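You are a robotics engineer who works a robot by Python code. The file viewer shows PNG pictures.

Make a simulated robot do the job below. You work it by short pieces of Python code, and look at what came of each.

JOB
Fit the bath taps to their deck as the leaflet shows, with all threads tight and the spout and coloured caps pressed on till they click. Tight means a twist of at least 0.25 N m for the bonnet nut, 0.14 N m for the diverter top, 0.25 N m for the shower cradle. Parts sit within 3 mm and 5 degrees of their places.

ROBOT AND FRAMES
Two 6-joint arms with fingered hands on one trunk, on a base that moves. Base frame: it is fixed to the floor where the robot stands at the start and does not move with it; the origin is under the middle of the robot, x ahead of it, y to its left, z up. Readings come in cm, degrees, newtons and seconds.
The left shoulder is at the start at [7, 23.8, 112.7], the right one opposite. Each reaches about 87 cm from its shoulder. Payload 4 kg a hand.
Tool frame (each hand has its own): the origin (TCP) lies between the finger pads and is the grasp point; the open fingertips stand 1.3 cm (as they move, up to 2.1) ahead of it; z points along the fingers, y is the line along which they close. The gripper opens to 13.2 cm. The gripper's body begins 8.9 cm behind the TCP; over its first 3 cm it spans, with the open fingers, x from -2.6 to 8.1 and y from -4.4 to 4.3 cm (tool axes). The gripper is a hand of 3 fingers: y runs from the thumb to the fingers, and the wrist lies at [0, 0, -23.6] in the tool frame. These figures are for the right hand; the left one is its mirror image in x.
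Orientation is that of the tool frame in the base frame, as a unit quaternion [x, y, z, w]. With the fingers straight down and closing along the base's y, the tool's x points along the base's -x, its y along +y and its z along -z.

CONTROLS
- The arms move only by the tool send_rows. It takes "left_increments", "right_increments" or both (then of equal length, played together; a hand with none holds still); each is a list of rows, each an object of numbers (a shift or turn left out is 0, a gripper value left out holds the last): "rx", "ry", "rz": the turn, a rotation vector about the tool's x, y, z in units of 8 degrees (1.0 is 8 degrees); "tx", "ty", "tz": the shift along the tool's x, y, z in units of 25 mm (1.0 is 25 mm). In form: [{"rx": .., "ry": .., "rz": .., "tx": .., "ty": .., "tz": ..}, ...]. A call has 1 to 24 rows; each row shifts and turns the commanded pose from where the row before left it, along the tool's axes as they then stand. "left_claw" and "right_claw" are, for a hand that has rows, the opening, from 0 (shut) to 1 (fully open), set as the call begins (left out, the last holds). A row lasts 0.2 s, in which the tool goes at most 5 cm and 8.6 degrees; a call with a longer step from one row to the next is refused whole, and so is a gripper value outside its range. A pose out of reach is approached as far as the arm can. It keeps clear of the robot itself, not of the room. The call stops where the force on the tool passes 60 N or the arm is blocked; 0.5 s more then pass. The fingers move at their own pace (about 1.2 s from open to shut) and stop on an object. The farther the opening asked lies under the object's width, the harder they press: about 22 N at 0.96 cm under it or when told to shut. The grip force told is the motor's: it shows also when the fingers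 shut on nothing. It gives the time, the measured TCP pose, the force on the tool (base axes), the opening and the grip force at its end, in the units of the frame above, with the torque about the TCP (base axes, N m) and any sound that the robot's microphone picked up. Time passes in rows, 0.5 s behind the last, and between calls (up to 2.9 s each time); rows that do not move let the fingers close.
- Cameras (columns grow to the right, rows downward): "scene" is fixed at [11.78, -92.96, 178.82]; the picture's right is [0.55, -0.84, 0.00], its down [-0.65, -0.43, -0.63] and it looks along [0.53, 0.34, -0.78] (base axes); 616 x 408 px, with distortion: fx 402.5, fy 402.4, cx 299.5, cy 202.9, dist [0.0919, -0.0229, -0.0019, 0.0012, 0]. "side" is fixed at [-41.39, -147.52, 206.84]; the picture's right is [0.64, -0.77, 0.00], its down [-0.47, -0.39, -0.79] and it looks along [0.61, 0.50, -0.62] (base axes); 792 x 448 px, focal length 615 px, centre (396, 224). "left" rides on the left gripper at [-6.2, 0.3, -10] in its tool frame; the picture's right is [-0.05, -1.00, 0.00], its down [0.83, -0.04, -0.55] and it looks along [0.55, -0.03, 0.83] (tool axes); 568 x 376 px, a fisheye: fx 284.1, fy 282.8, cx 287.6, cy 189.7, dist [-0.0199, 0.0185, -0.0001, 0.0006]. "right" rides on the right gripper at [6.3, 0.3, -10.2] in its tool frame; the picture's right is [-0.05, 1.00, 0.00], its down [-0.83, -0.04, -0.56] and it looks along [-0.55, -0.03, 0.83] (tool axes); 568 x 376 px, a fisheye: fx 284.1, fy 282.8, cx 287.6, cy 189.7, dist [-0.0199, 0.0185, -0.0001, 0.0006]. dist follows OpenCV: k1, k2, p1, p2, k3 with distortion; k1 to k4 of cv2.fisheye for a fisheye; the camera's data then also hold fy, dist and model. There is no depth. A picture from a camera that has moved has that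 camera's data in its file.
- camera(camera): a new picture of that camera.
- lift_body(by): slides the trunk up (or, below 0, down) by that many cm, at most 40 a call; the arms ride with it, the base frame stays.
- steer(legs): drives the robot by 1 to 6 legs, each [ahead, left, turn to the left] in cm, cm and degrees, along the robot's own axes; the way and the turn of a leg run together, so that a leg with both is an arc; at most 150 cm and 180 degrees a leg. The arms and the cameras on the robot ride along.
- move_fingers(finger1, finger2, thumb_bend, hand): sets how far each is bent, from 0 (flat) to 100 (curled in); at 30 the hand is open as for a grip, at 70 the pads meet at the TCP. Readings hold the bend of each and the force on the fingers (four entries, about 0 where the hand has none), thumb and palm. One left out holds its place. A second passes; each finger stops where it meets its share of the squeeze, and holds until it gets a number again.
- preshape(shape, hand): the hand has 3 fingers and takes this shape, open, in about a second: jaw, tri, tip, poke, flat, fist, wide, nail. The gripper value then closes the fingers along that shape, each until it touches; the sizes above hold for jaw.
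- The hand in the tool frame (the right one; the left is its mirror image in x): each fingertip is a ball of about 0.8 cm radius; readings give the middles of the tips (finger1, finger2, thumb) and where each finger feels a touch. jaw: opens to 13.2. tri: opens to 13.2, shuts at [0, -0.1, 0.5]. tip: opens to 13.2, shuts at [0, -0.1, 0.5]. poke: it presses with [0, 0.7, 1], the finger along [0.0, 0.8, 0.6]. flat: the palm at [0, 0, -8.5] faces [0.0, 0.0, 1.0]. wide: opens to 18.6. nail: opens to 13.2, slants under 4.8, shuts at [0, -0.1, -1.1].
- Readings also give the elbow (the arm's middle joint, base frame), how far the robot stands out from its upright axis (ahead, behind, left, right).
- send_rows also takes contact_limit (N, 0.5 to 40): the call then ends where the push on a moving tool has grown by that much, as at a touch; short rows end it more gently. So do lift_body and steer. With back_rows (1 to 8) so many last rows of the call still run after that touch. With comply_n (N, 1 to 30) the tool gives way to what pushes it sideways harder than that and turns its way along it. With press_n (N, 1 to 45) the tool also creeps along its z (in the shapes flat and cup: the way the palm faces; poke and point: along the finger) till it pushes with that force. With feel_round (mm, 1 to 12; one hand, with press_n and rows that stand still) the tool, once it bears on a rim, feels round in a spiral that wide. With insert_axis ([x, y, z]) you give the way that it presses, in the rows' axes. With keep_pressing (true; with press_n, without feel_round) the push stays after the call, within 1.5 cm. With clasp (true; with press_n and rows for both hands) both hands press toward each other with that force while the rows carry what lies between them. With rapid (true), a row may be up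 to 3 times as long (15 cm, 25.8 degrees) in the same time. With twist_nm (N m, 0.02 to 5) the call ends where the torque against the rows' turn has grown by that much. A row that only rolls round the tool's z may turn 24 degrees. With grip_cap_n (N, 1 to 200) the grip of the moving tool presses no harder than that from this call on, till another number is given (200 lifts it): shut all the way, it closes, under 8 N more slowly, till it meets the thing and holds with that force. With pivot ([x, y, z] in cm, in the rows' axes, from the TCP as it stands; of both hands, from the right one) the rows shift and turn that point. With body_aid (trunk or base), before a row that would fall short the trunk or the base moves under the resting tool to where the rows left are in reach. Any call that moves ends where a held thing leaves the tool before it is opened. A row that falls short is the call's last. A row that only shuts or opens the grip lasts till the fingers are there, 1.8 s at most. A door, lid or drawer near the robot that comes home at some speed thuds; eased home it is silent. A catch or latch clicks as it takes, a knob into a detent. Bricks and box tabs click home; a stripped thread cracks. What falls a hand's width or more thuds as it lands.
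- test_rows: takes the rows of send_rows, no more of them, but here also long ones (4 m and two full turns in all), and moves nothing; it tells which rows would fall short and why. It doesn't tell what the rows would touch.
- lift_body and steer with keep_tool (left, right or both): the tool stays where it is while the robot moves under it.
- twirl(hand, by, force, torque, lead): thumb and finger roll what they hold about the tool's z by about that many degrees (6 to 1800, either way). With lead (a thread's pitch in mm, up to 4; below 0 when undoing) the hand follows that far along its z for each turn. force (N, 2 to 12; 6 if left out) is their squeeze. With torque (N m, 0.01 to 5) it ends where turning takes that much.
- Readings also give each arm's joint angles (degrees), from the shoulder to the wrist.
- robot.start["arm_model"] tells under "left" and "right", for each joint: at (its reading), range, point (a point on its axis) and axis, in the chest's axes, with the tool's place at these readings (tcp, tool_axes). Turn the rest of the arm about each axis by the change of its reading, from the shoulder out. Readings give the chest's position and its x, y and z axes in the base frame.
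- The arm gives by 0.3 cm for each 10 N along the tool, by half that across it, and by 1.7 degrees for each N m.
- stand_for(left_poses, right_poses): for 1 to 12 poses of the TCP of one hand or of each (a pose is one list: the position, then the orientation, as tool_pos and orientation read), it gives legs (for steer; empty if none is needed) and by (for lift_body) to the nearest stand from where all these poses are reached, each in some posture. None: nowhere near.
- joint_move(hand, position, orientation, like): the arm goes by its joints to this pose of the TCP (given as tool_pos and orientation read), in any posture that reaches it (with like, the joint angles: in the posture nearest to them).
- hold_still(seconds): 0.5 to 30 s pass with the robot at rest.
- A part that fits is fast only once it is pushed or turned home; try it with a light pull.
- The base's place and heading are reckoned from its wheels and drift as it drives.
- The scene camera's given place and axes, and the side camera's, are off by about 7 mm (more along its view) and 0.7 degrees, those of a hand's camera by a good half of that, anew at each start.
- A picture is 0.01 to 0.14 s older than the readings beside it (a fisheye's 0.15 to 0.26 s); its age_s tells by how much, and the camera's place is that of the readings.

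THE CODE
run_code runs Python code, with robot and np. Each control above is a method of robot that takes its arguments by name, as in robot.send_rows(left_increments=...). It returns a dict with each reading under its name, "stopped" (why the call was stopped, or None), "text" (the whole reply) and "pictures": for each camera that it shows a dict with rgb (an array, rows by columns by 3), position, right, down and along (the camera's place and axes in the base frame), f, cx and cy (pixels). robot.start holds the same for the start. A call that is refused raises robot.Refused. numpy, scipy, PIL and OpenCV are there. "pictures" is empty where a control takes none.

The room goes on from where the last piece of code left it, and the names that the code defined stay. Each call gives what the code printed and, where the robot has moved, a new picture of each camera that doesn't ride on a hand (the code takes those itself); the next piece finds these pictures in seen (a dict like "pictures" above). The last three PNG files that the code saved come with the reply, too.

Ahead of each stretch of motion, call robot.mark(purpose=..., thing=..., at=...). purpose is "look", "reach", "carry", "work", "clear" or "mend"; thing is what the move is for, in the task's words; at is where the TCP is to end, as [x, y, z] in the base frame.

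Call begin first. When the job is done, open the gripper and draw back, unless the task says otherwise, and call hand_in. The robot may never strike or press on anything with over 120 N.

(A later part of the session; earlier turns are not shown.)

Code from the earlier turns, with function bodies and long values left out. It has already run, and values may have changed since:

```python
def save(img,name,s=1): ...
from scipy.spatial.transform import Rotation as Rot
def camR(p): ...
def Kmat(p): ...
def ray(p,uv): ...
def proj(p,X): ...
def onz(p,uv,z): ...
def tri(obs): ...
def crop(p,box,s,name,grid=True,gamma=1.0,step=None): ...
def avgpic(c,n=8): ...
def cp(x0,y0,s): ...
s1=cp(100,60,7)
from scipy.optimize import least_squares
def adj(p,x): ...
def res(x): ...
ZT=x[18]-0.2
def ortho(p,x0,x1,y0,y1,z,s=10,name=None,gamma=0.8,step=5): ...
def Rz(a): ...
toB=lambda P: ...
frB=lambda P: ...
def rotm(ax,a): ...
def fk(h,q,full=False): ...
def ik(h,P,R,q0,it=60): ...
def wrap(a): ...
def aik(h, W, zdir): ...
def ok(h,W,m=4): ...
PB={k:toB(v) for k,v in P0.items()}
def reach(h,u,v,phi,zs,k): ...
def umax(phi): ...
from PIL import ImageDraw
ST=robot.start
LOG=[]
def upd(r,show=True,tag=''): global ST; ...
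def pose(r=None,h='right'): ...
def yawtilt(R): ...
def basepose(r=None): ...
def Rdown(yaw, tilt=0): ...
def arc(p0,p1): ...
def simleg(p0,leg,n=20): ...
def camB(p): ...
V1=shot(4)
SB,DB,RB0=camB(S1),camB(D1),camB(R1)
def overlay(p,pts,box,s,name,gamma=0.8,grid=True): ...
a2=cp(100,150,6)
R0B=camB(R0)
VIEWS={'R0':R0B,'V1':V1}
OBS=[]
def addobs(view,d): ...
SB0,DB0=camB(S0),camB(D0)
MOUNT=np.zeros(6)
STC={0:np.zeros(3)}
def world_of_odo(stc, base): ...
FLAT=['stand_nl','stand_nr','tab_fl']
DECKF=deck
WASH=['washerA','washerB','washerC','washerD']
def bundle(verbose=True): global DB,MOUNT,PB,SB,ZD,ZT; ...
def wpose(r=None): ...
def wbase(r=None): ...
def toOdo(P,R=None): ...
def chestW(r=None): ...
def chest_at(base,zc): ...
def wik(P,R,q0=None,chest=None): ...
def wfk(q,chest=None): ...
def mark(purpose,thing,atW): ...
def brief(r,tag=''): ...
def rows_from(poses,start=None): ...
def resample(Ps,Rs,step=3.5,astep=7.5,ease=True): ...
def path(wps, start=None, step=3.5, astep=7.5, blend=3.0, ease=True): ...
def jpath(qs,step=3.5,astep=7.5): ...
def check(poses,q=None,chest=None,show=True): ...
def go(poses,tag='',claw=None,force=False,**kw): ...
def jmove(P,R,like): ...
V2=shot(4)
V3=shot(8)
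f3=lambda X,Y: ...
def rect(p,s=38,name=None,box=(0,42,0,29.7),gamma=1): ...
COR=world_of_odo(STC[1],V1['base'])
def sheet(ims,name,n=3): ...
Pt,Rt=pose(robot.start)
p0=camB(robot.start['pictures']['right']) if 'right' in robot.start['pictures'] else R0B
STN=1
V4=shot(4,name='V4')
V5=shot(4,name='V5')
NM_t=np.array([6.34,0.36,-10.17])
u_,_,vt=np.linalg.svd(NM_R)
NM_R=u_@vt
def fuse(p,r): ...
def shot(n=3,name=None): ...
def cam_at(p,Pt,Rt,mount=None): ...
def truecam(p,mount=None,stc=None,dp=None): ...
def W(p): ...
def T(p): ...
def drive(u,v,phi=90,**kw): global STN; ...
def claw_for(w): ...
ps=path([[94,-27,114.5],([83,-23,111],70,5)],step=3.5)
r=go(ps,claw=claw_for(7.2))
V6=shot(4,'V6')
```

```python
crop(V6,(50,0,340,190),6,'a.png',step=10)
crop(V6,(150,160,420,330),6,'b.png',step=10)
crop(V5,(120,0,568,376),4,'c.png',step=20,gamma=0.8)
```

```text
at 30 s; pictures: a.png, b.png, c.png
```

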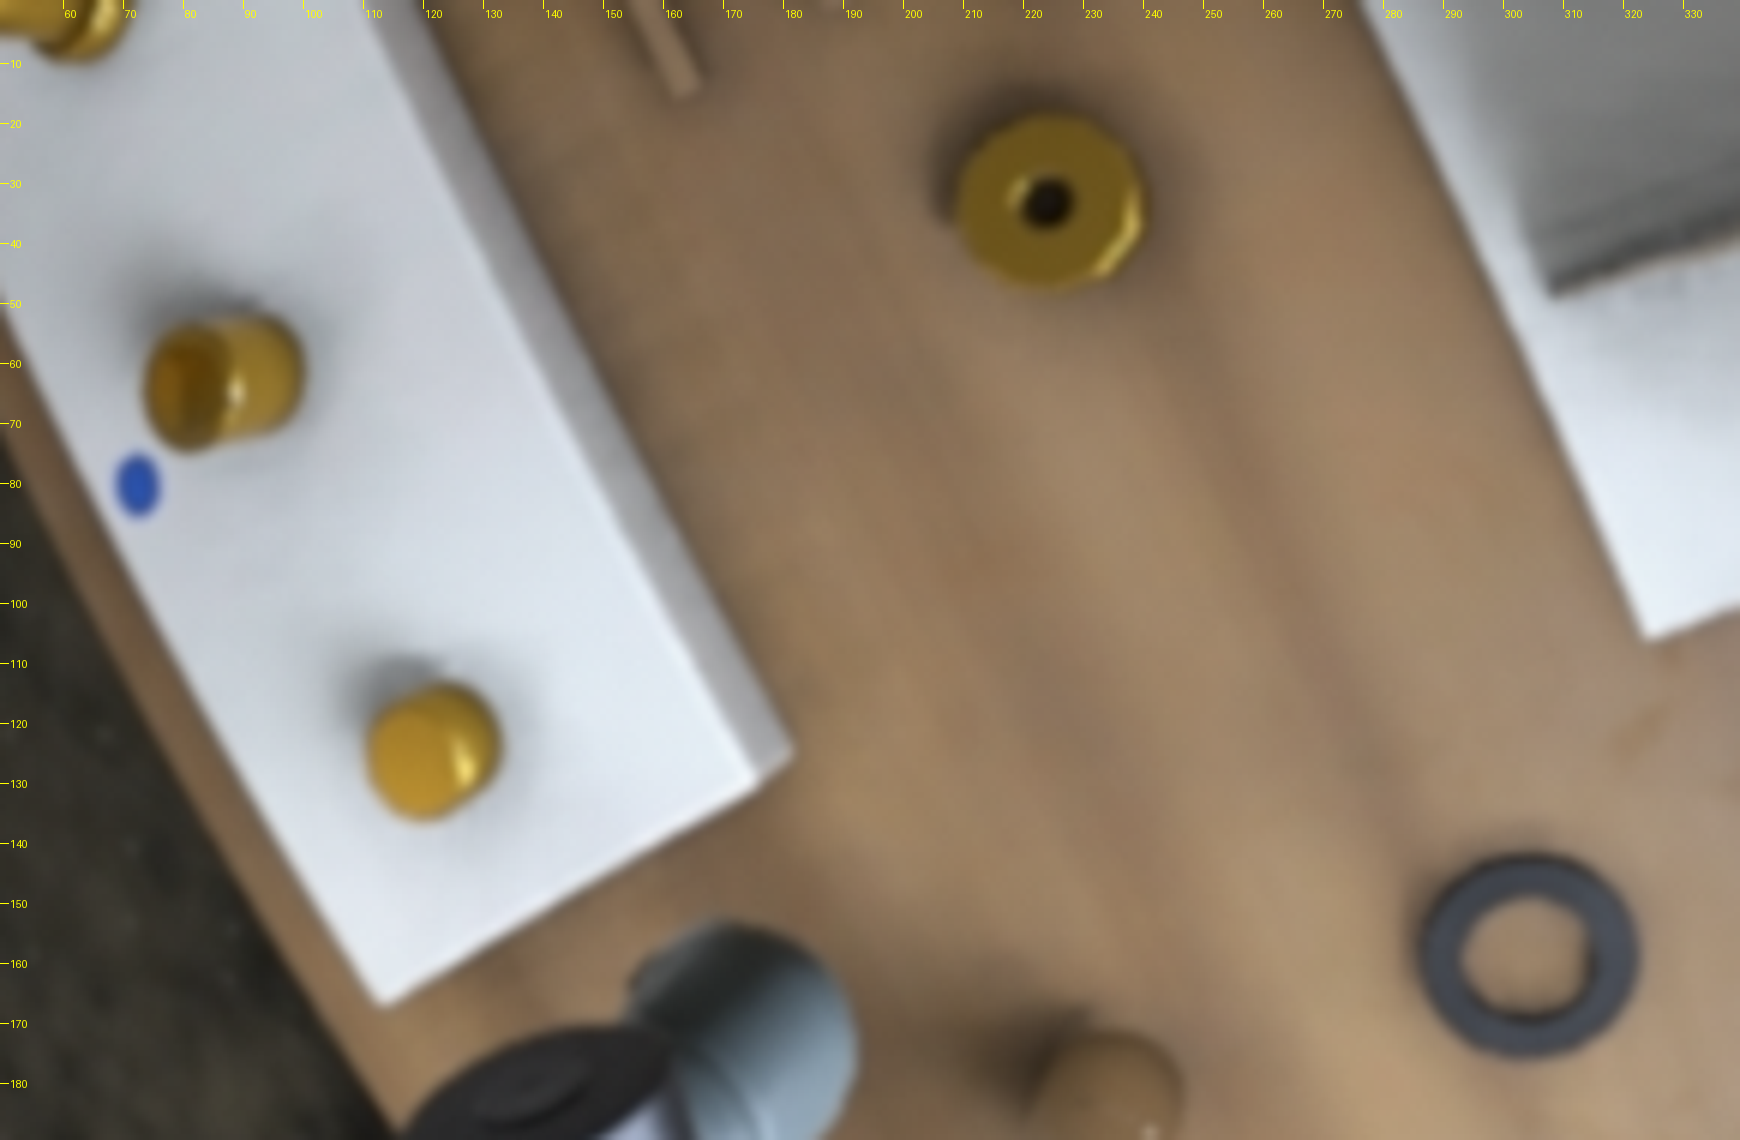

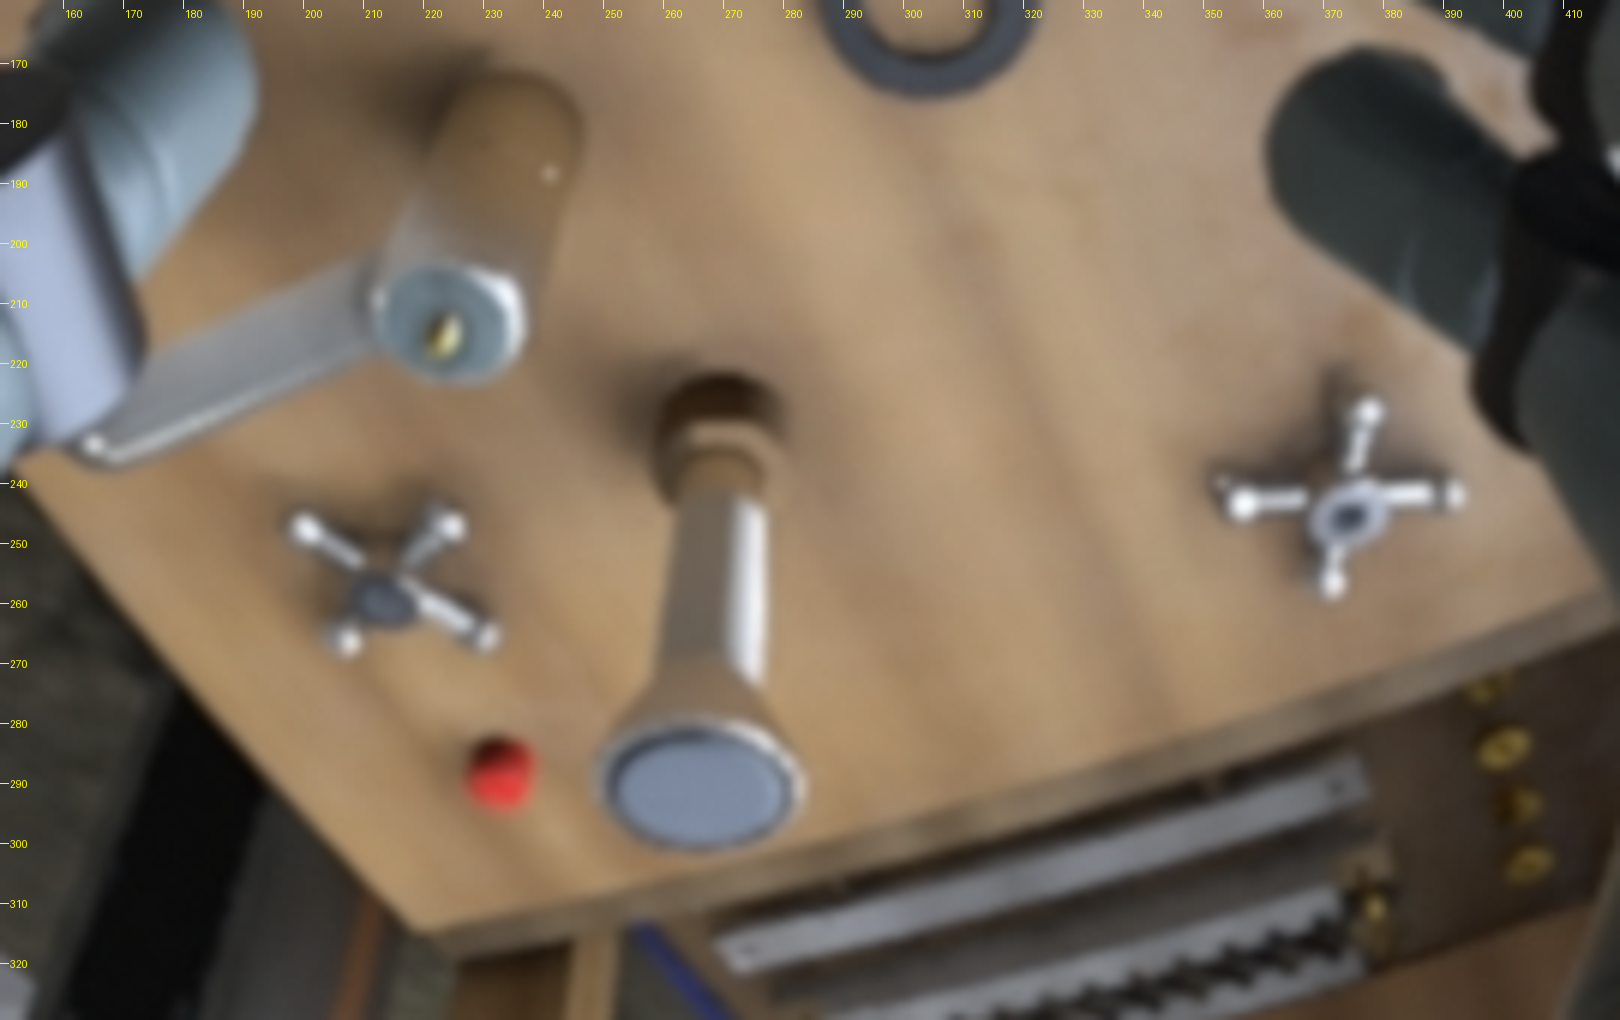

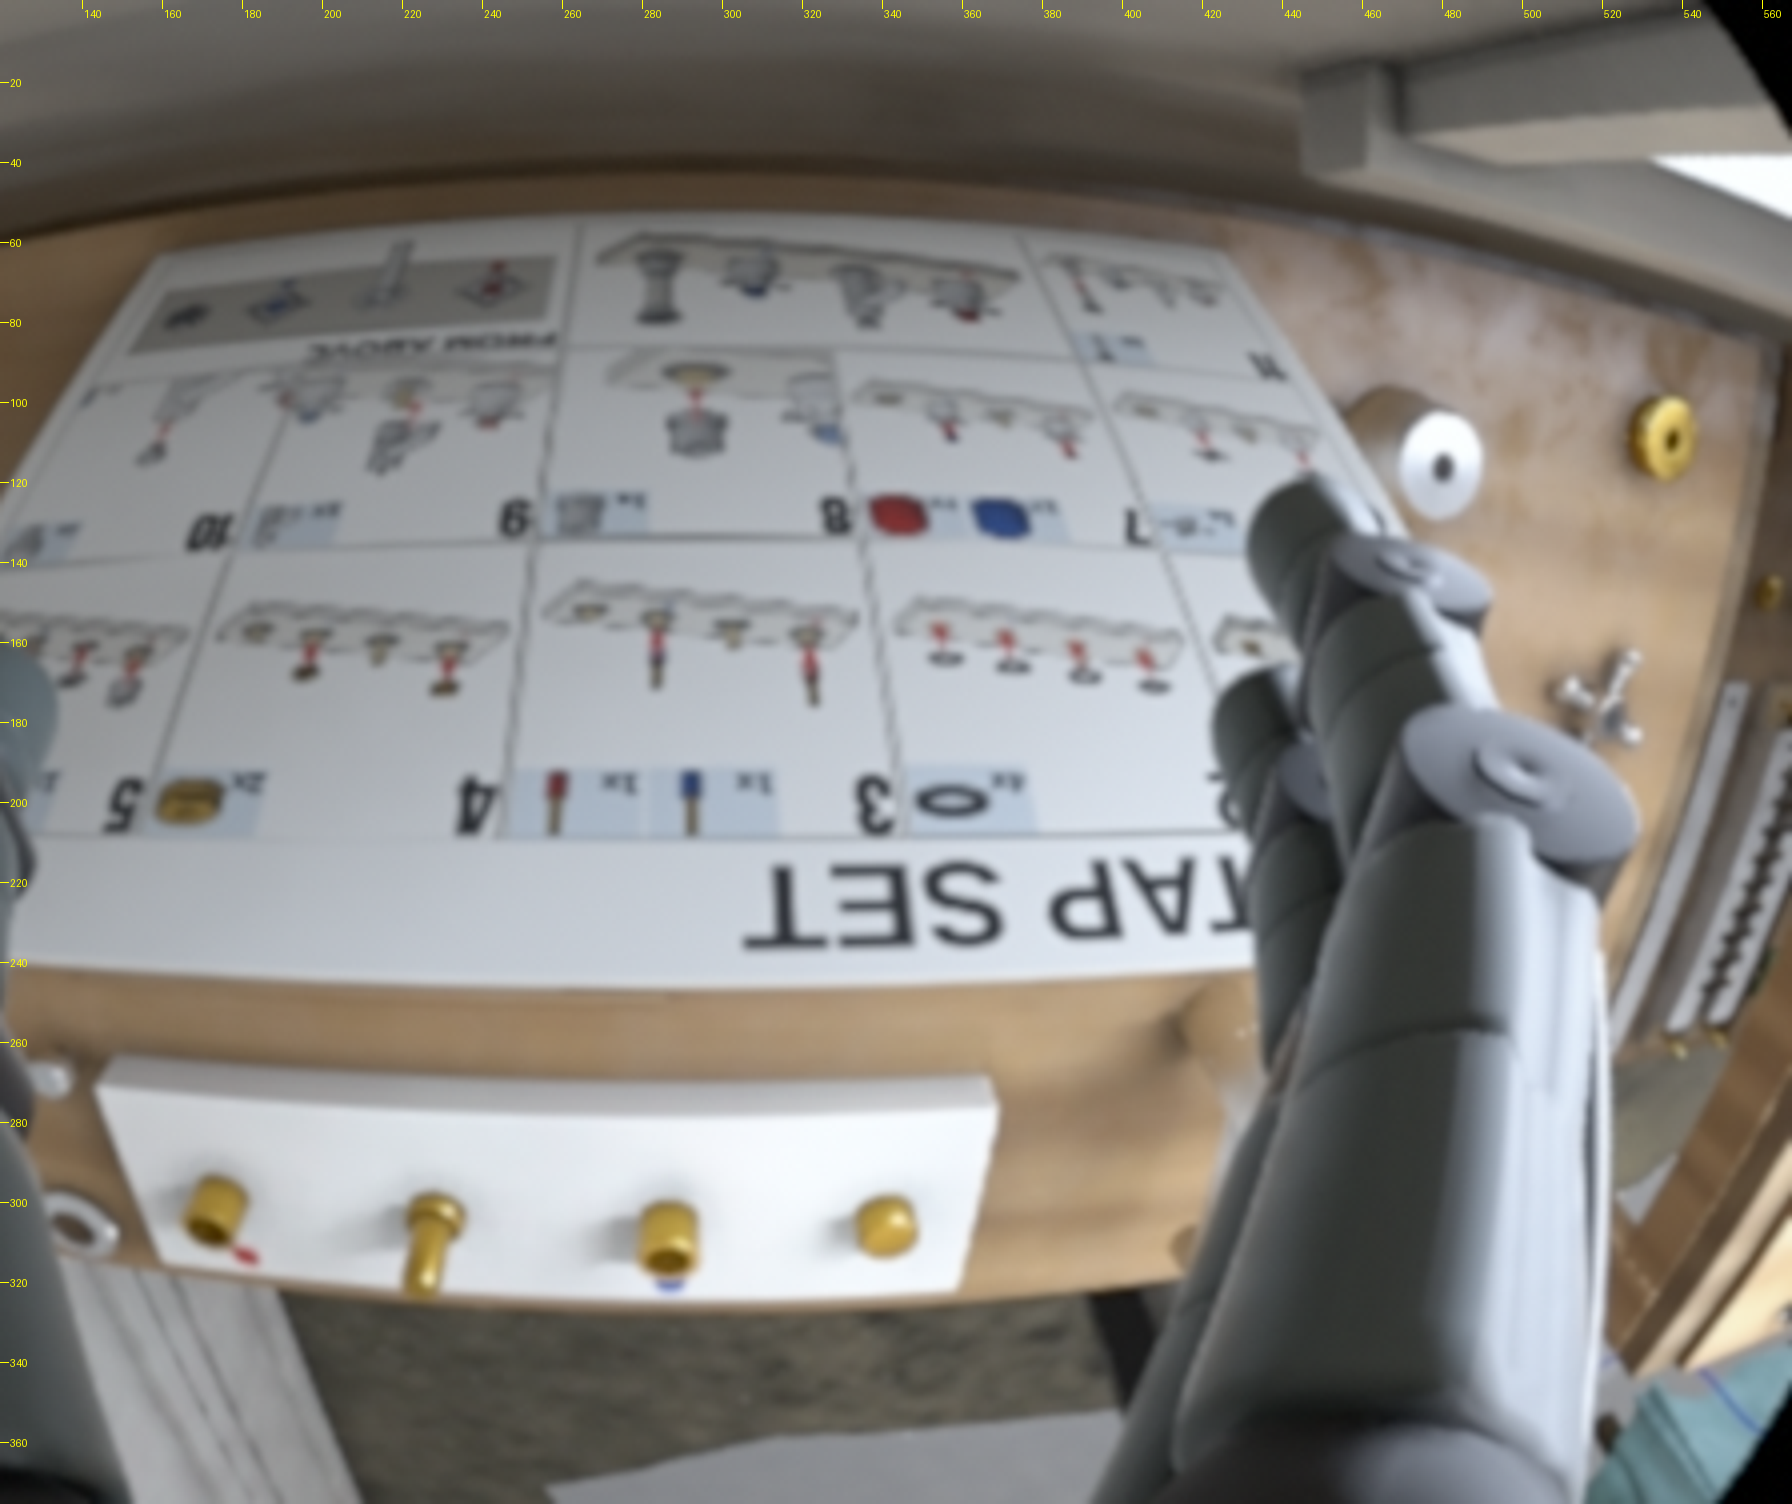

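```python
g1=cp(50,0,6); g2=cp(150,160,6); g3=cp(120,0,4)
addobs('V6',dict(deck_fr=g1(760,783),deck_nr=g1(383,1011),bluedot=g1(138,486),nut1=g1(1045,202),stand_nr=g1(1645,643),washerC=g1(1528,956),cold=g1(187,390),stub4=g1(413,759),
  handleN=g2(383,603),handleF=g2(1350,517),redcap=g2(501,775),handset=g2(700,790),spouttop=g2(442,343),deck_frb=g1(795,750)))
addobs('V5',dict(deck_fl=g3(95,1089),deck_fr=g3(1000,1107),deck_nr=g3(958,1292),deck_nl=g3(162,1261),reddot=g3(245,1255),hot=g3(207,1232),cold=g3(668,1260),shroudR=g3(1442,467),nut2=g3(1673,439),leaf_br=g3(157,255),handleF=g3(1613,722),ring=g3(75,1229),deck_frb=g3(990,1076)))
addobs('V1',dict(ring=a2(1254,320))); addobs('S',dict(ring=s1(237,836)))
PB['deck_frb']=PB['deck_fr']-[0,0,3]
def applystc(p,stc,base):
    R,t=world_of_odo(stc,base); q=dict(p); q['position']=R@p['position']+t
    for k in('right','down','along'): q[k]=R@p[k]
    return q
from scipy.sparse import lil_matrix
EXTRA=[]
def bundle(verbose=False):
    global MOUNT,PB,SB,DB,ZD,ZT
    ks=sorted({k for _,k,_ in OBS}); byv={}
    for v,k,uv in OBS: byv.setdefault(v,[]).append((ks.index(k),uv))
    hv=[v for v in byv if v in VIEWS]; sts=sorted({VIEWS[v]['st'] for v in hv})
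    n1=20+3*len(sts); n0=n1+6*len(hv)
    byv={v:([i for i,_ in l],np.array([u for _,u in l])) for v,l in byv.items()}
    def cams(x):
        C={'S':applystc(adj(SB0,x[:6]),x[20:23],R0B['base']),'D':applystc(adj(DB0,x[6:12]),x[20:23],R0B['base'])}
        for j,v in enumerate(hv):
            i=sts.index(VIEWS[v]['st']); C[v]=truecam(VIEWS[v],x[12:18],x[20+3*i:23+3*i],x[n1+6*j:n1+6*j+6])
        return C
    def res(x):
        C=cams(x); X=x[n0:].reshape(-1,3); r=[]; g=lambda k:X[ks.index(k)]
        for v,(ii,uv) in byv.items(): r.append(((proj(C[v],X[ii])-uv)/0.45).ravel())
        r.append([(g(k)[2]-x[18]-0.2)/0.15 for k in FLAT+WASH]); r.append([(g(k)[2]-x[19])/0.02 for k in DECKF]); r.append([(g('deck_frb')[2]-x[18])/0.1])
        r.append([(g('bluedot')[0]-56.6)/0.01,(g('bluedot')[1]+33.3)/0.01,(g('deck_nl')[0]+g('deck_fl')[0]-g('deck_nr')[0]-g('deck_fr')[0])/0.01])
        for i,s in enumerate([1,1,0.55]): r+= [x[6*i:6*i+3]/(0.5*s),x[6*i+3:6*i+6]/(0.45*s)]
        r.append(x[20:n1]/5); r.append(x[n1:n0]/0.07)
        for f in EXTRA: r.append(f(x,g))
        return np.concatenate([np.ravel(a) for a in r])
    x0=np.r_[np.zeros(12),MOUNT,82.1,85.1,np.ravel([STC.get(s,np.zeros(3)) for s in sts]),np.zeros(6*len(hv)),np.ravel([PB.get(k,[90,-50,90]) for k in ks])]
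    sol=least_squares(res,x0,loss='soft_l1',f_scale=1.5,x_scale='jac',max_nfev=40); x=sol.x
    MOUNT=x[12:18]; ZT,ZD=x[18:20]
    for i,s in enumerate(sts): STC[s]=x[20+3*i:23+3*i]
    for k,P in zip(ks,x[n0:].reshape(-1,3)): PB[k]=P
    C=cams(x); SB,DB=C['S'],C['D']
    sd=np.sqrt(np.diag(np.linalg.pinv(sol.jac.T@sol.jac)))
    print('rms %.2f'%np.sqrt(np.mean(sol.fun**2)),'mount',MOUNT,'+-',sd[12:18],'ZT %.2f ZD %.2f'%(ZT,ZD),STC)
    for v in hv: VIEWS[v]['cor']=world_of_odo(STC[VIEWS[v]['st']],VIEWS[v]['base'])
    for v,k,uv in OBS:
        e=proj(C[v],PB[k])-uv
        if np.abs(e).max()>1.2: print('  big',v,k,e)
    if verbose: print({k:np.round(PB[k],2).tolist() for k in ks})
    return C
C=bundle(True); COR=V6['cor']; print(wbase(),wpose()[0])
c=PB['washerC']
ps=path([([c[0],c[1]+1,97],70,0),[c[0],c[1],88]]); check(ps)
```

```text
rms 0.66 mount [-0.65  0.36 -0.05  0.   -0.14 -0.31] +- [0.13 0.13 0.25 0.07 0.08 0.18] ZT 82.15 ZD 85.13 {0: array([ 0.01,  0.01, -0.11]), 1: array([-0.72,  1.06, -1.07]), 2: array([-1.07,  1.41, -1.25])}
  big R0 deck_fl [-1.26 -0.31]
  big V1 bluecart [0.01 1.23]
  big V3 deck_fl [-1.34  0.4 ]
{'bluecap': [82.93, -33.42, 83.01], 'bluecart': [85.81, 5.67, 90.21], 'bluedot': [56.6, -33.3, 85.14], 'cold': [61.83, -33.27, 88.16], 'cradle': [75.8, 19.55, 86.79], 'deck_fl': [68.78, -3.5, 85.13], 'deck_fr': [68.8, -49.27, 85.12], 'deck_frb': [68.64, -49.3, 82.21], 'deck_nl': [54.88, -3.44, 85.12], 'deck_nr': [54.86, -49.36, 85.14], 'divtop': [68.06, 0.18, 83.79], 'handleF': [88.96, -81.53, 84.3], 'handleN': [60.62, -73.13, 84.33], 'handset': [72.82, -72.29, 96.17], 'hot': [61.86, -9.43, 88.25], 'leaf_br': [107.95, -13.65, 83.29], 'leaf_tl': [93.22, -55.3, 108.55], 'leaf_tr': [92.97, -13.48, 108.65], 'nut1': [80.83, -40.39, 83.67], 'nut2':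 [103.79, -82.31, 83.7], 'redcap': [59.04, -82.69, 83.06], 'redcart': [85.8, 15.48, 90.3], 'reddot': [56.61, -9.29, 85.14], 'ring': [54.29, 3.96, 83.11], 'shroudL': [88.01, -4.19, 86.32], 'shroudR': [100.76, -64.76, 86.33], 'sill': [111.87, -58.33, 88.0], 'spig': [61.82, -21.42, 90.68], 'spouttop': [71.68, -61.35, 91.93], 'stand_fr': [107.71, -55.43, 82.81], 'stand_nl': [88.81, -13.42, 82.29], 'stand_nr': [88.89, -55.53, 82.35], 'stand_tl': [93.24, -13.03, 108.12], 'stand_tr': [92.9, -55.41, 108.72], 'stub4': [61.82, -44.22, 87.09], 'tab_fl': [109.27, 30.19, 82.33], 'washerA': [102.03, 6.26, 82.4], 'washerB': [64.03, 12.75, 82.34], 'washerC': [83.25, -61.92, 82.37], 'washerD': [64.23, -86.94, 82.29]}
[ 24.19 -93.12  89.15] [ 85.48 -49.98 111.21]
check n 9 err 0.00 qmin [-18.  48.  66.  53. -85.  90.] qmax [  3.  68.  84.  69. -66. 104.] qend [ -9.  48.  66.  53. -66.  90.] elbow zmin 126
at 30 s; pictures: none, as the robot has not moved
```

```python
r=go(ps)
V7=shot(4,'V7')
def circ(c,r,n=72,R=None):
    a=np.linspace(0,2*np.pi,n+1); L=np.stack([r*np.cos(a),r*np.sin(a),0*a],1)
    return np.array(c,float)+(L if R is None else L@R.T)
def ballsil(cam,c,r):
    d=np.array(c)-cam['position']; L=np.linalg.norm(d); d/=L
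    a=np.cross(d,[0,1,0.1]); a/=np.linalg.norm(a); b=np.cross(d,a)
    return circ(np.array(c)-d*r*r/L,r*np.sqrt(1-(r/L)**2),R=np.c_[a,b,d])
def draw(p,curves,box,s,name=None,gamma=0.8,grid=True):
    im=crop(p,box,s,None,gamma=gamma,grid=grid); d=ImageDraw.Draw(im)
    cols=[(0,255,0),(255,0,255),(0,255,255),(255,128,0),(255,255,0),(255,0,0)]
    for i,cv in enumerate(curves):
        col=cols[i%6]
        if isinstance(cv,tuple): cv,col=cv[0],cols[cv[1]]
        uv=(np.array(cv)-[box[0],box[1]]+0.5)*s
        for x,y in uv.reshape(-1,2): d.ellipse([x-1,y-1,x+1,y+1],fill=col)
    if name: im.save(name)
    return im
c0=cam_at(V7,np.zeros(3),np.eye(3),np.zeros(6)); c1=T(V7)
cv=[(proj(c0,ballsil(c0,t,0.8)),5) for t in V7['tips']]+[(proj(c1,ballsil(c1,t,0.8)),0) for t in V7['tips']]
cv+=[(proj(W(V7),circ(PB['washerC'],2.75)),2)]
draw(V7,cv,(120,20,460,240),5,'a.png'); save(V7['rgb'],'b.png',2)
```

```text
t32.3 P [ 82.93 -61.99  88.  ] yaw 69.9 tilt 0.2 F [ 0.5  -0.74  0.  ] M [0.01 0.02 0.01] w 7.18 gf 0.1 q [-10, 48, 0, 68, 53, -65, 92] base [ 24.18 -93.1   89.15] zc 148.0 STOP: None
    right joints allow a turn about the tool's z of : [80.0, -260.0]
at 32 s; pictures: scene, side, a.png, b.png
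```

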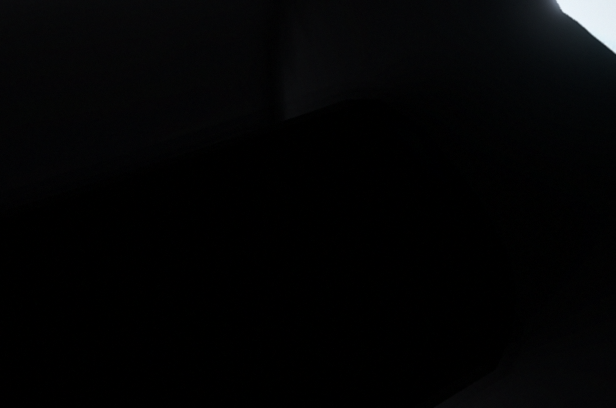

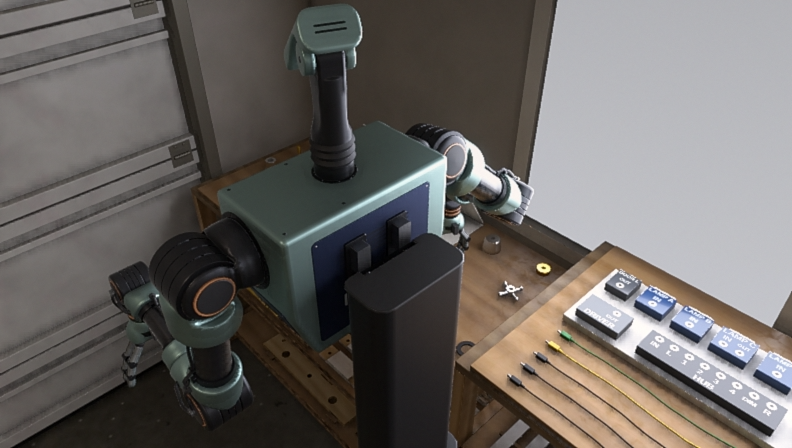

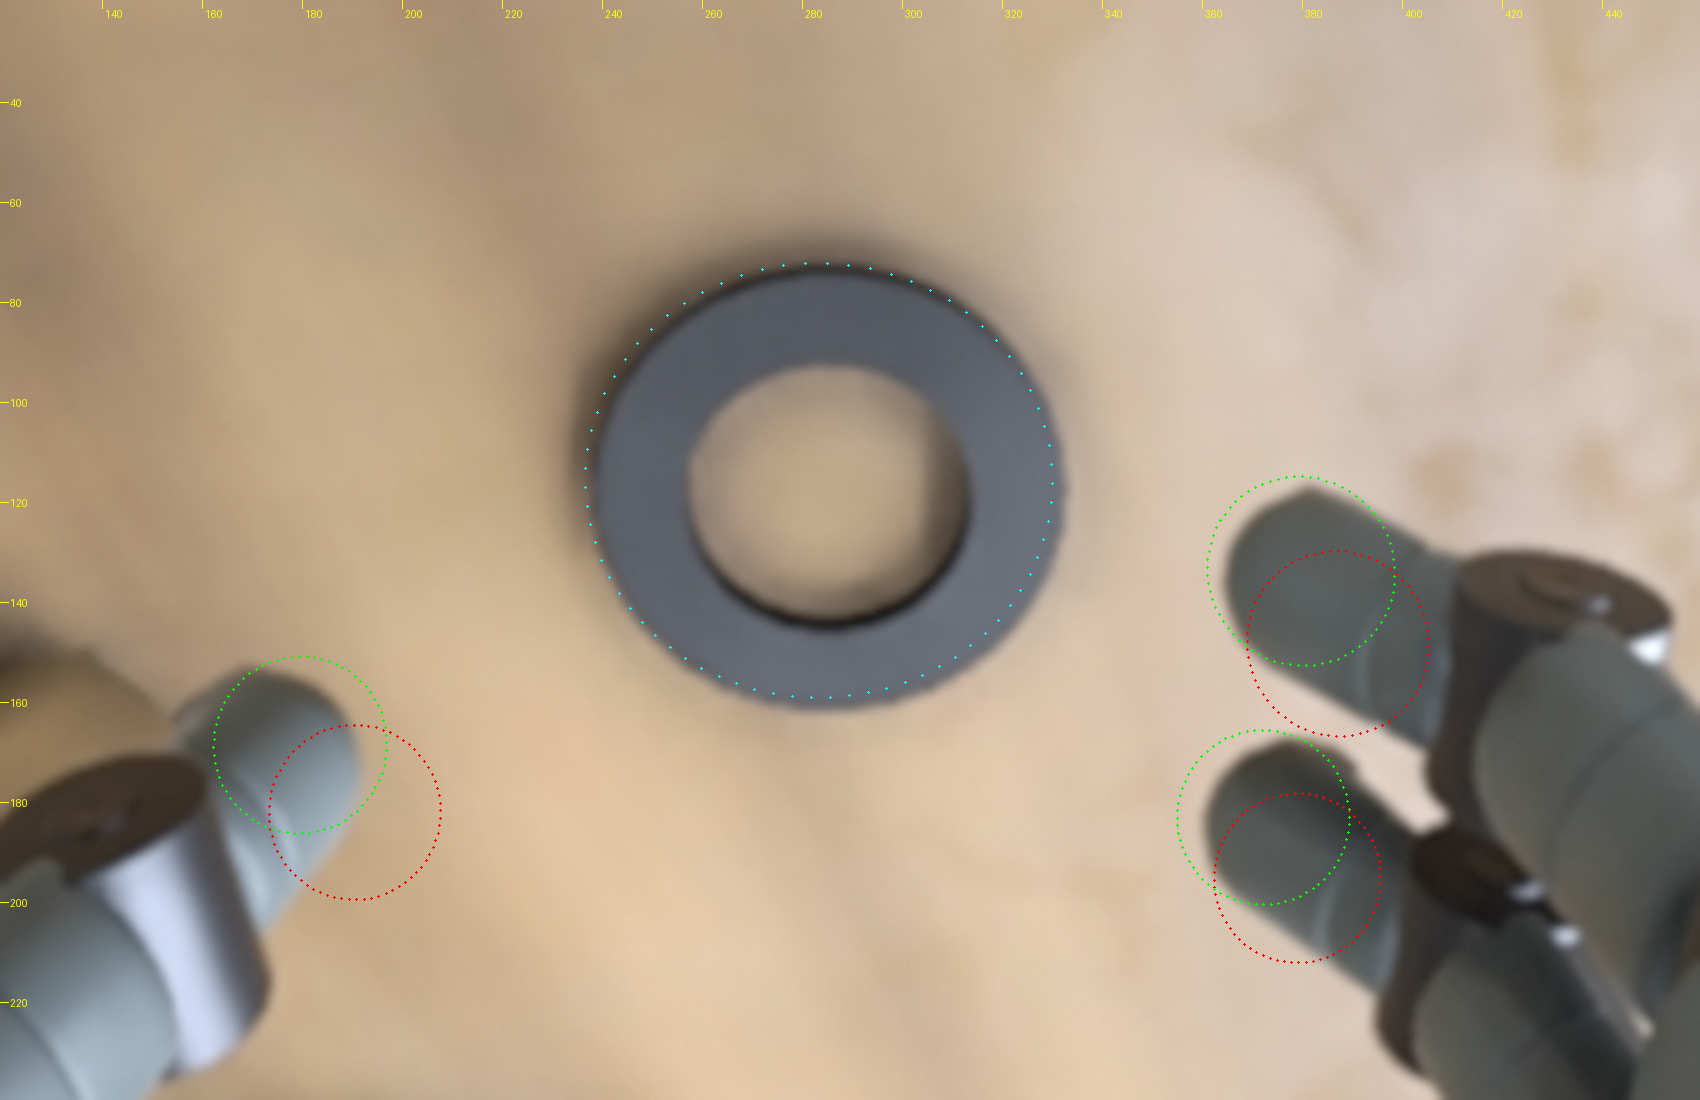

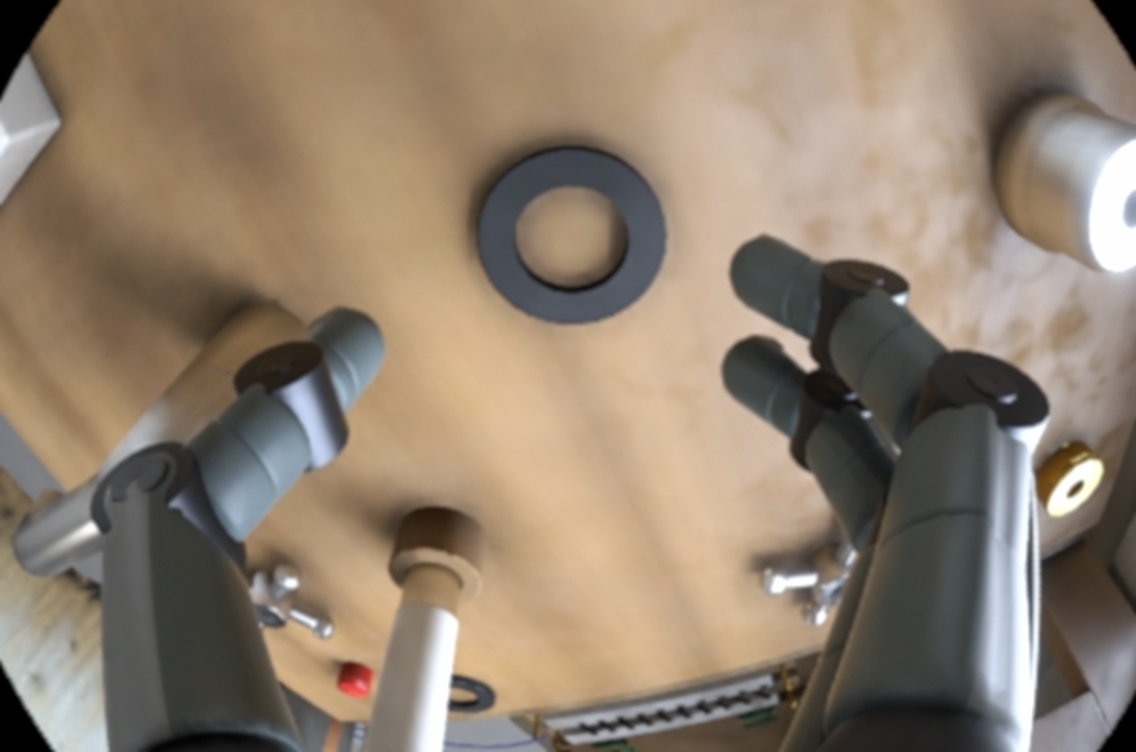

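```python
from scipy.ndimage import map_coordinates, gaussian_filter
def feat(p,kind):
    a=p['rgb'].astype(np.float32); R_,G_,B_=a[...,0],a[...,1],a[...,2]
    if kind=='lum': return a.mean(2)
    if kind=='rgb': return a
    if kind=='b': return B_
    if kind=='r': return R_
    if kind=='rb': return R_-B_
    if kind=='sat': return 255*(a.max(2)-a.min(2))/(a.max(2)+10)
def arcpts(cam,c,r,a0=-180,a1=180,n=None):
    # angles from the direction toward the camera (0 = the near side)
    d=cam['position'][:2]-np.array(c[:2]); b=np.arctan2(d[1],d[0]); n=n or max(5,int(abs(a1-a0)/5))
    a=b+np.radians(np.linspace(a0,a1,n)); N=np.stack([np.cos(a),np.sin(a),0*a],1)
    Tn=np.stack([-np.sin(a),np.cos(a),0*a],1)
    return np.array(c,float)+r*N,N,Tn
def sidepts(cam,c,r0,z0,r1,z1,side,n=8):
    d=cam['position'][:2]-np.array(c[:2]); L=np.linalg.norm(d); b=np.arctan2(d[1],d[0])
    k=(r1-r0)/(z1-z0); rc=r0+k*(cam['position'][2]-z0)
    a=b+side*np.arccos(np.clip(rc/L,-1,1)); N=np.array([np.cos(a),np.sin(a),0]); t=np.linspace(0,1,n)[:,None]
    A=np.array([c[0],c[1],z0])+r0*N; B=np.array([c[0],c[1],z1])+r1*N
    return A+(B-A)*t,np.tile(N,(n,1)),np.tile((B-A)/np.linalg.norm(B-A),(n,1))
def edgefit(model,x0,searches=(6,3,2),prior=None,minmag=2.0,verbose=True):
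    # model(x) -> list of (cam, feature image, (pts,outward normals,tangents), polarity: +1 brighter outward, -1 darker outward, 0 any)
    x=np.array(x0,float)
    for S_ in searches:
        items=model(x); tg=[]
        for cam,F_,(P,N,Tn),pol in items:
            uv=proj(cam,P); t=proj(cam,P+0.01*Tn)-uv; n=np.stack([t[:,1],-t[:,0]],1); n/=np.linalg.norm(n,axis=1,keepdims=True)
            n*=np.sign(np.sum(n*(proj(cam,P+0.01*N)-uv),1))[:,None]
            ss=np.arange(-S_,S_+0.01,0.1); G=uv[:,None,:]+ss[None,:,None]*n[:,None,:]
            smp=lambda I,o: map_coordinates(I,[G[...,1]+o*n[:,None,1],G[...,0]+o*n[:,None,0]],order=3,mode='nearest')
            if F_.ndim==3: g=np.sqrt(sum((smp(F_[...,c],.6)-smp(F_[...,c],-.6))**2 for c in range(3))/3)
            else:
                g=smp(F_,.6)-smp(F_,-.6); g=np.abs(g) if pol==0 else g*pol
            i=g.argmax(1); m=g.max(1); good=(m>minmag)&(i>0)&(i<len(ss)-1)&(uv[:,0]>2)&(uv[:,0]<F_.shape[1]-3)&(uv[:,1]>2)&(uv[:,1]<F_.shape[0]-3)
            tg.append((uv+ss[i][:,None]*n,n,good))
        def res(x):
            r=[np.sum((proj(cam,P)-q)*n,1)[g] for (cam,_,(P,_,_),_),(q,n,g) in zip(model(x),tg)]
            if prior is not None: r.append(prior(x))
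            return np.concatenate(r)
        sol=least_squares(res,x,loss='cauchy',f_scale=0.5 if S_<4 else 1.5); x=sol.x
    if verbose: print('fit',np.round(x,3).tolist(),'n',sum(g.sum() for _,_,g in tg),'/',sum(len(g) for _,_,g in tg),'med|r| %.2f'%np.median(np.abs(sol.fun)))
    global LASTFIT
    LASTFIT=[(cam,proj(cam,P),q[g]) for (cam,_,(P,_,_),_),(q,n,g) in zip(model(x),tg)]
    return x
def showfit(name=None,s=None,pad=18,extra=[],gamma=0.8,size=700):
    cams=[]
    for c,_,_ in LASTFIT:
        if not any(c['rgb'] is k['rgb'] for k in cams): cams.append(c)
    ims=[]
    for c in cams:
        L=[l for l in LASTFIT if l[0]['rgb'] is c['rgb']]; A=np.concatenate([l[1] for l in L])
        box=[int(A[:,0].min()-pad),int(A[:,1].min()-pad),int(A[:,0].max()+pad),int(A[:,1].max()+pad)]
        sc=s or max(2,int(size/max(box[2]-box[0],box[3]-box[1])))
        ims.append(draw(c,[(l[2],5) for l in L]+[(l[1],0) for l in L]+extra,box,sc,gamma=gamma))
    if name: sheet(ims,name)
    return ims
def washer_model(cams,t=0.3):
    def m(x):
        out=[]
        for cam in cams:
            L=feat(cam,'r'); c=x[:3]; cb=c-[0,0,t]
            out+=[(cam,L,arcpts(cam,c,x[3],95,265),1),(cam,L,arcpts(cam,cb,x[3],-60,60),1),(cam,L,arcpts(cam,c,x[4],-85,85),-1),(cam,L,arcpts(cam,cb,x[4],120,240),-1)]
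        return out
    return m
c=PB['washerC']
x=edgefit(washer_model([W(V7)]),[c[0],c[1],82.45,2.75,1.7],prior=lambda x:[(x[2]-82.45)/0.001]); ims=showfit()
x2=edgefit(washer_model([W(V7),W(V6)]),x); ims+=showfit(); sheet(ims,'a.png')
cam=W(V7); print('in tool',cam['Rt'].T@(x[:3]-cam['Pt']))
```

```text
fit [83.316, -62.048, 82.45, 2.805, 1.645] n 111 / 116 med|r| 0.10
fit [83.283, -62.095, 82.298, 2.832, 1.656] n 226 / 232 med|r| 0.20
in tool [0.07 0.31 5.52]
at 32 s; pictures: a.png
```

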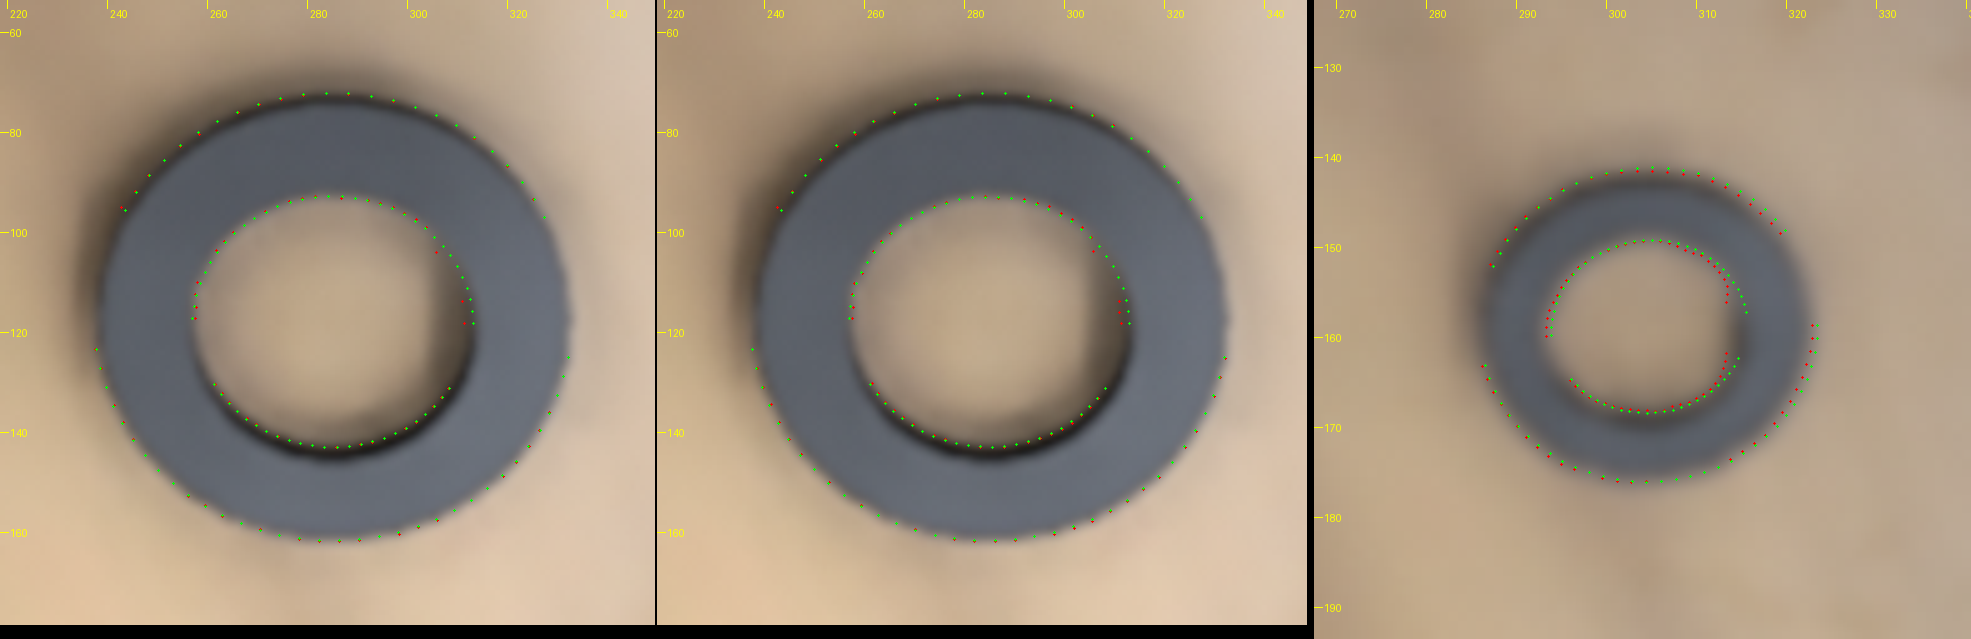

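```python
def inT(cam,P): return cam['Rt'].T@(np.array(P,float)-cam['Pt'])
def still(n): return [dict(tx=0.0) for _ in range(n)]
def send(rows,tag='',claw=None,**kw):
    if claw is not None: kw['right_claw']=float(claw)
    return upd(robot.send_rows(right_increments=rows,**kw),tag=tag)
def hand(r=None):
    r=r or ST; print('   tips',r['right_fingertips'],'bend',r['right_bend'],'ff',r['right_finger forces'])
def goto(P,cam=None,R=None,tag='',step=2.5,via=[],claw=None,**kw):
    # move relative to the pose that goes with picture cam
    start=(cam['Pt'],cam['Rt']) if cam is not None else wpose()
    ps=path(list(via)+[(P,start[1] if R is None else R)],start=start,step=step,blend=1.5)
    e,_=check(ps,show=False)
    if e>0.3: check(ps); raise RuntimeError('not reachable')
    return send(rows_from(ps,start),tag,claw,**kw)
cam=W(V7); R=Rdown(70)
goto(np.r_[x[:2],83.8]-R@[0,0.1,0],cam,R,claw=claw_for(6.4)); hand()
r=send(still(4),'press',press_n=3); hand()
V8=shot(2); crop(V8,(120,60,460,280),4,'a.png')
```

```text
t33.2 P [ 83.35 -61.73  83.66] yaw 70.3 tilt 0.1 F [-0.53 -0.57  0.3 ] M [-0.02 -0.01 -0.03] w 6.79 gf 0.0 q [-3, 42, 0, 55, 49, -62, 83] base [ 24.18 -93.1   89.15] zc 148.0 STOP: None
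    right joints allow a turn about the tool's z of : [90.0, -250.0]
   tips [[1.23, 3.74, 0.23], [-1.3, 3.84, 0.35], [-0.08, -3.7, 0.22]] bend [52.0, 52.0, 49.0] ff [0.0, 0.1, 0.0, 0.0, 0.0, 0.0]
press t34.6 P [ 83.29 -61.92  83.43] yaw 70.3 tilt 0.1 F [ 0.01 -0.1  -0.3 ] M [ 0.02 -0.03  0.01] w 6.47 gf 0.1 q [-2, 41, 0, 53, 49, -62, 82] base [ 24.18 -93.1   89.15] zc 147.9 STOP: None
    left_mean force : [-0.02, -0.19, -0.21]
    right_mean force : [0.03, -0.08, 0.03]
    right joints allow a turn about the tool's z of : [90.0, -250.0]
   tips [[1.17, 3.81, 0.02], [-1.24, 3.77, 0.02], [-0.05, -3.9, -0.09]] bend [52.0, 53.0, 44.0] ff [0.0, 0.0, 0.0, 0.1, 0.1, 0.0]
at 35 s; pictures: scene, side, a.png
```

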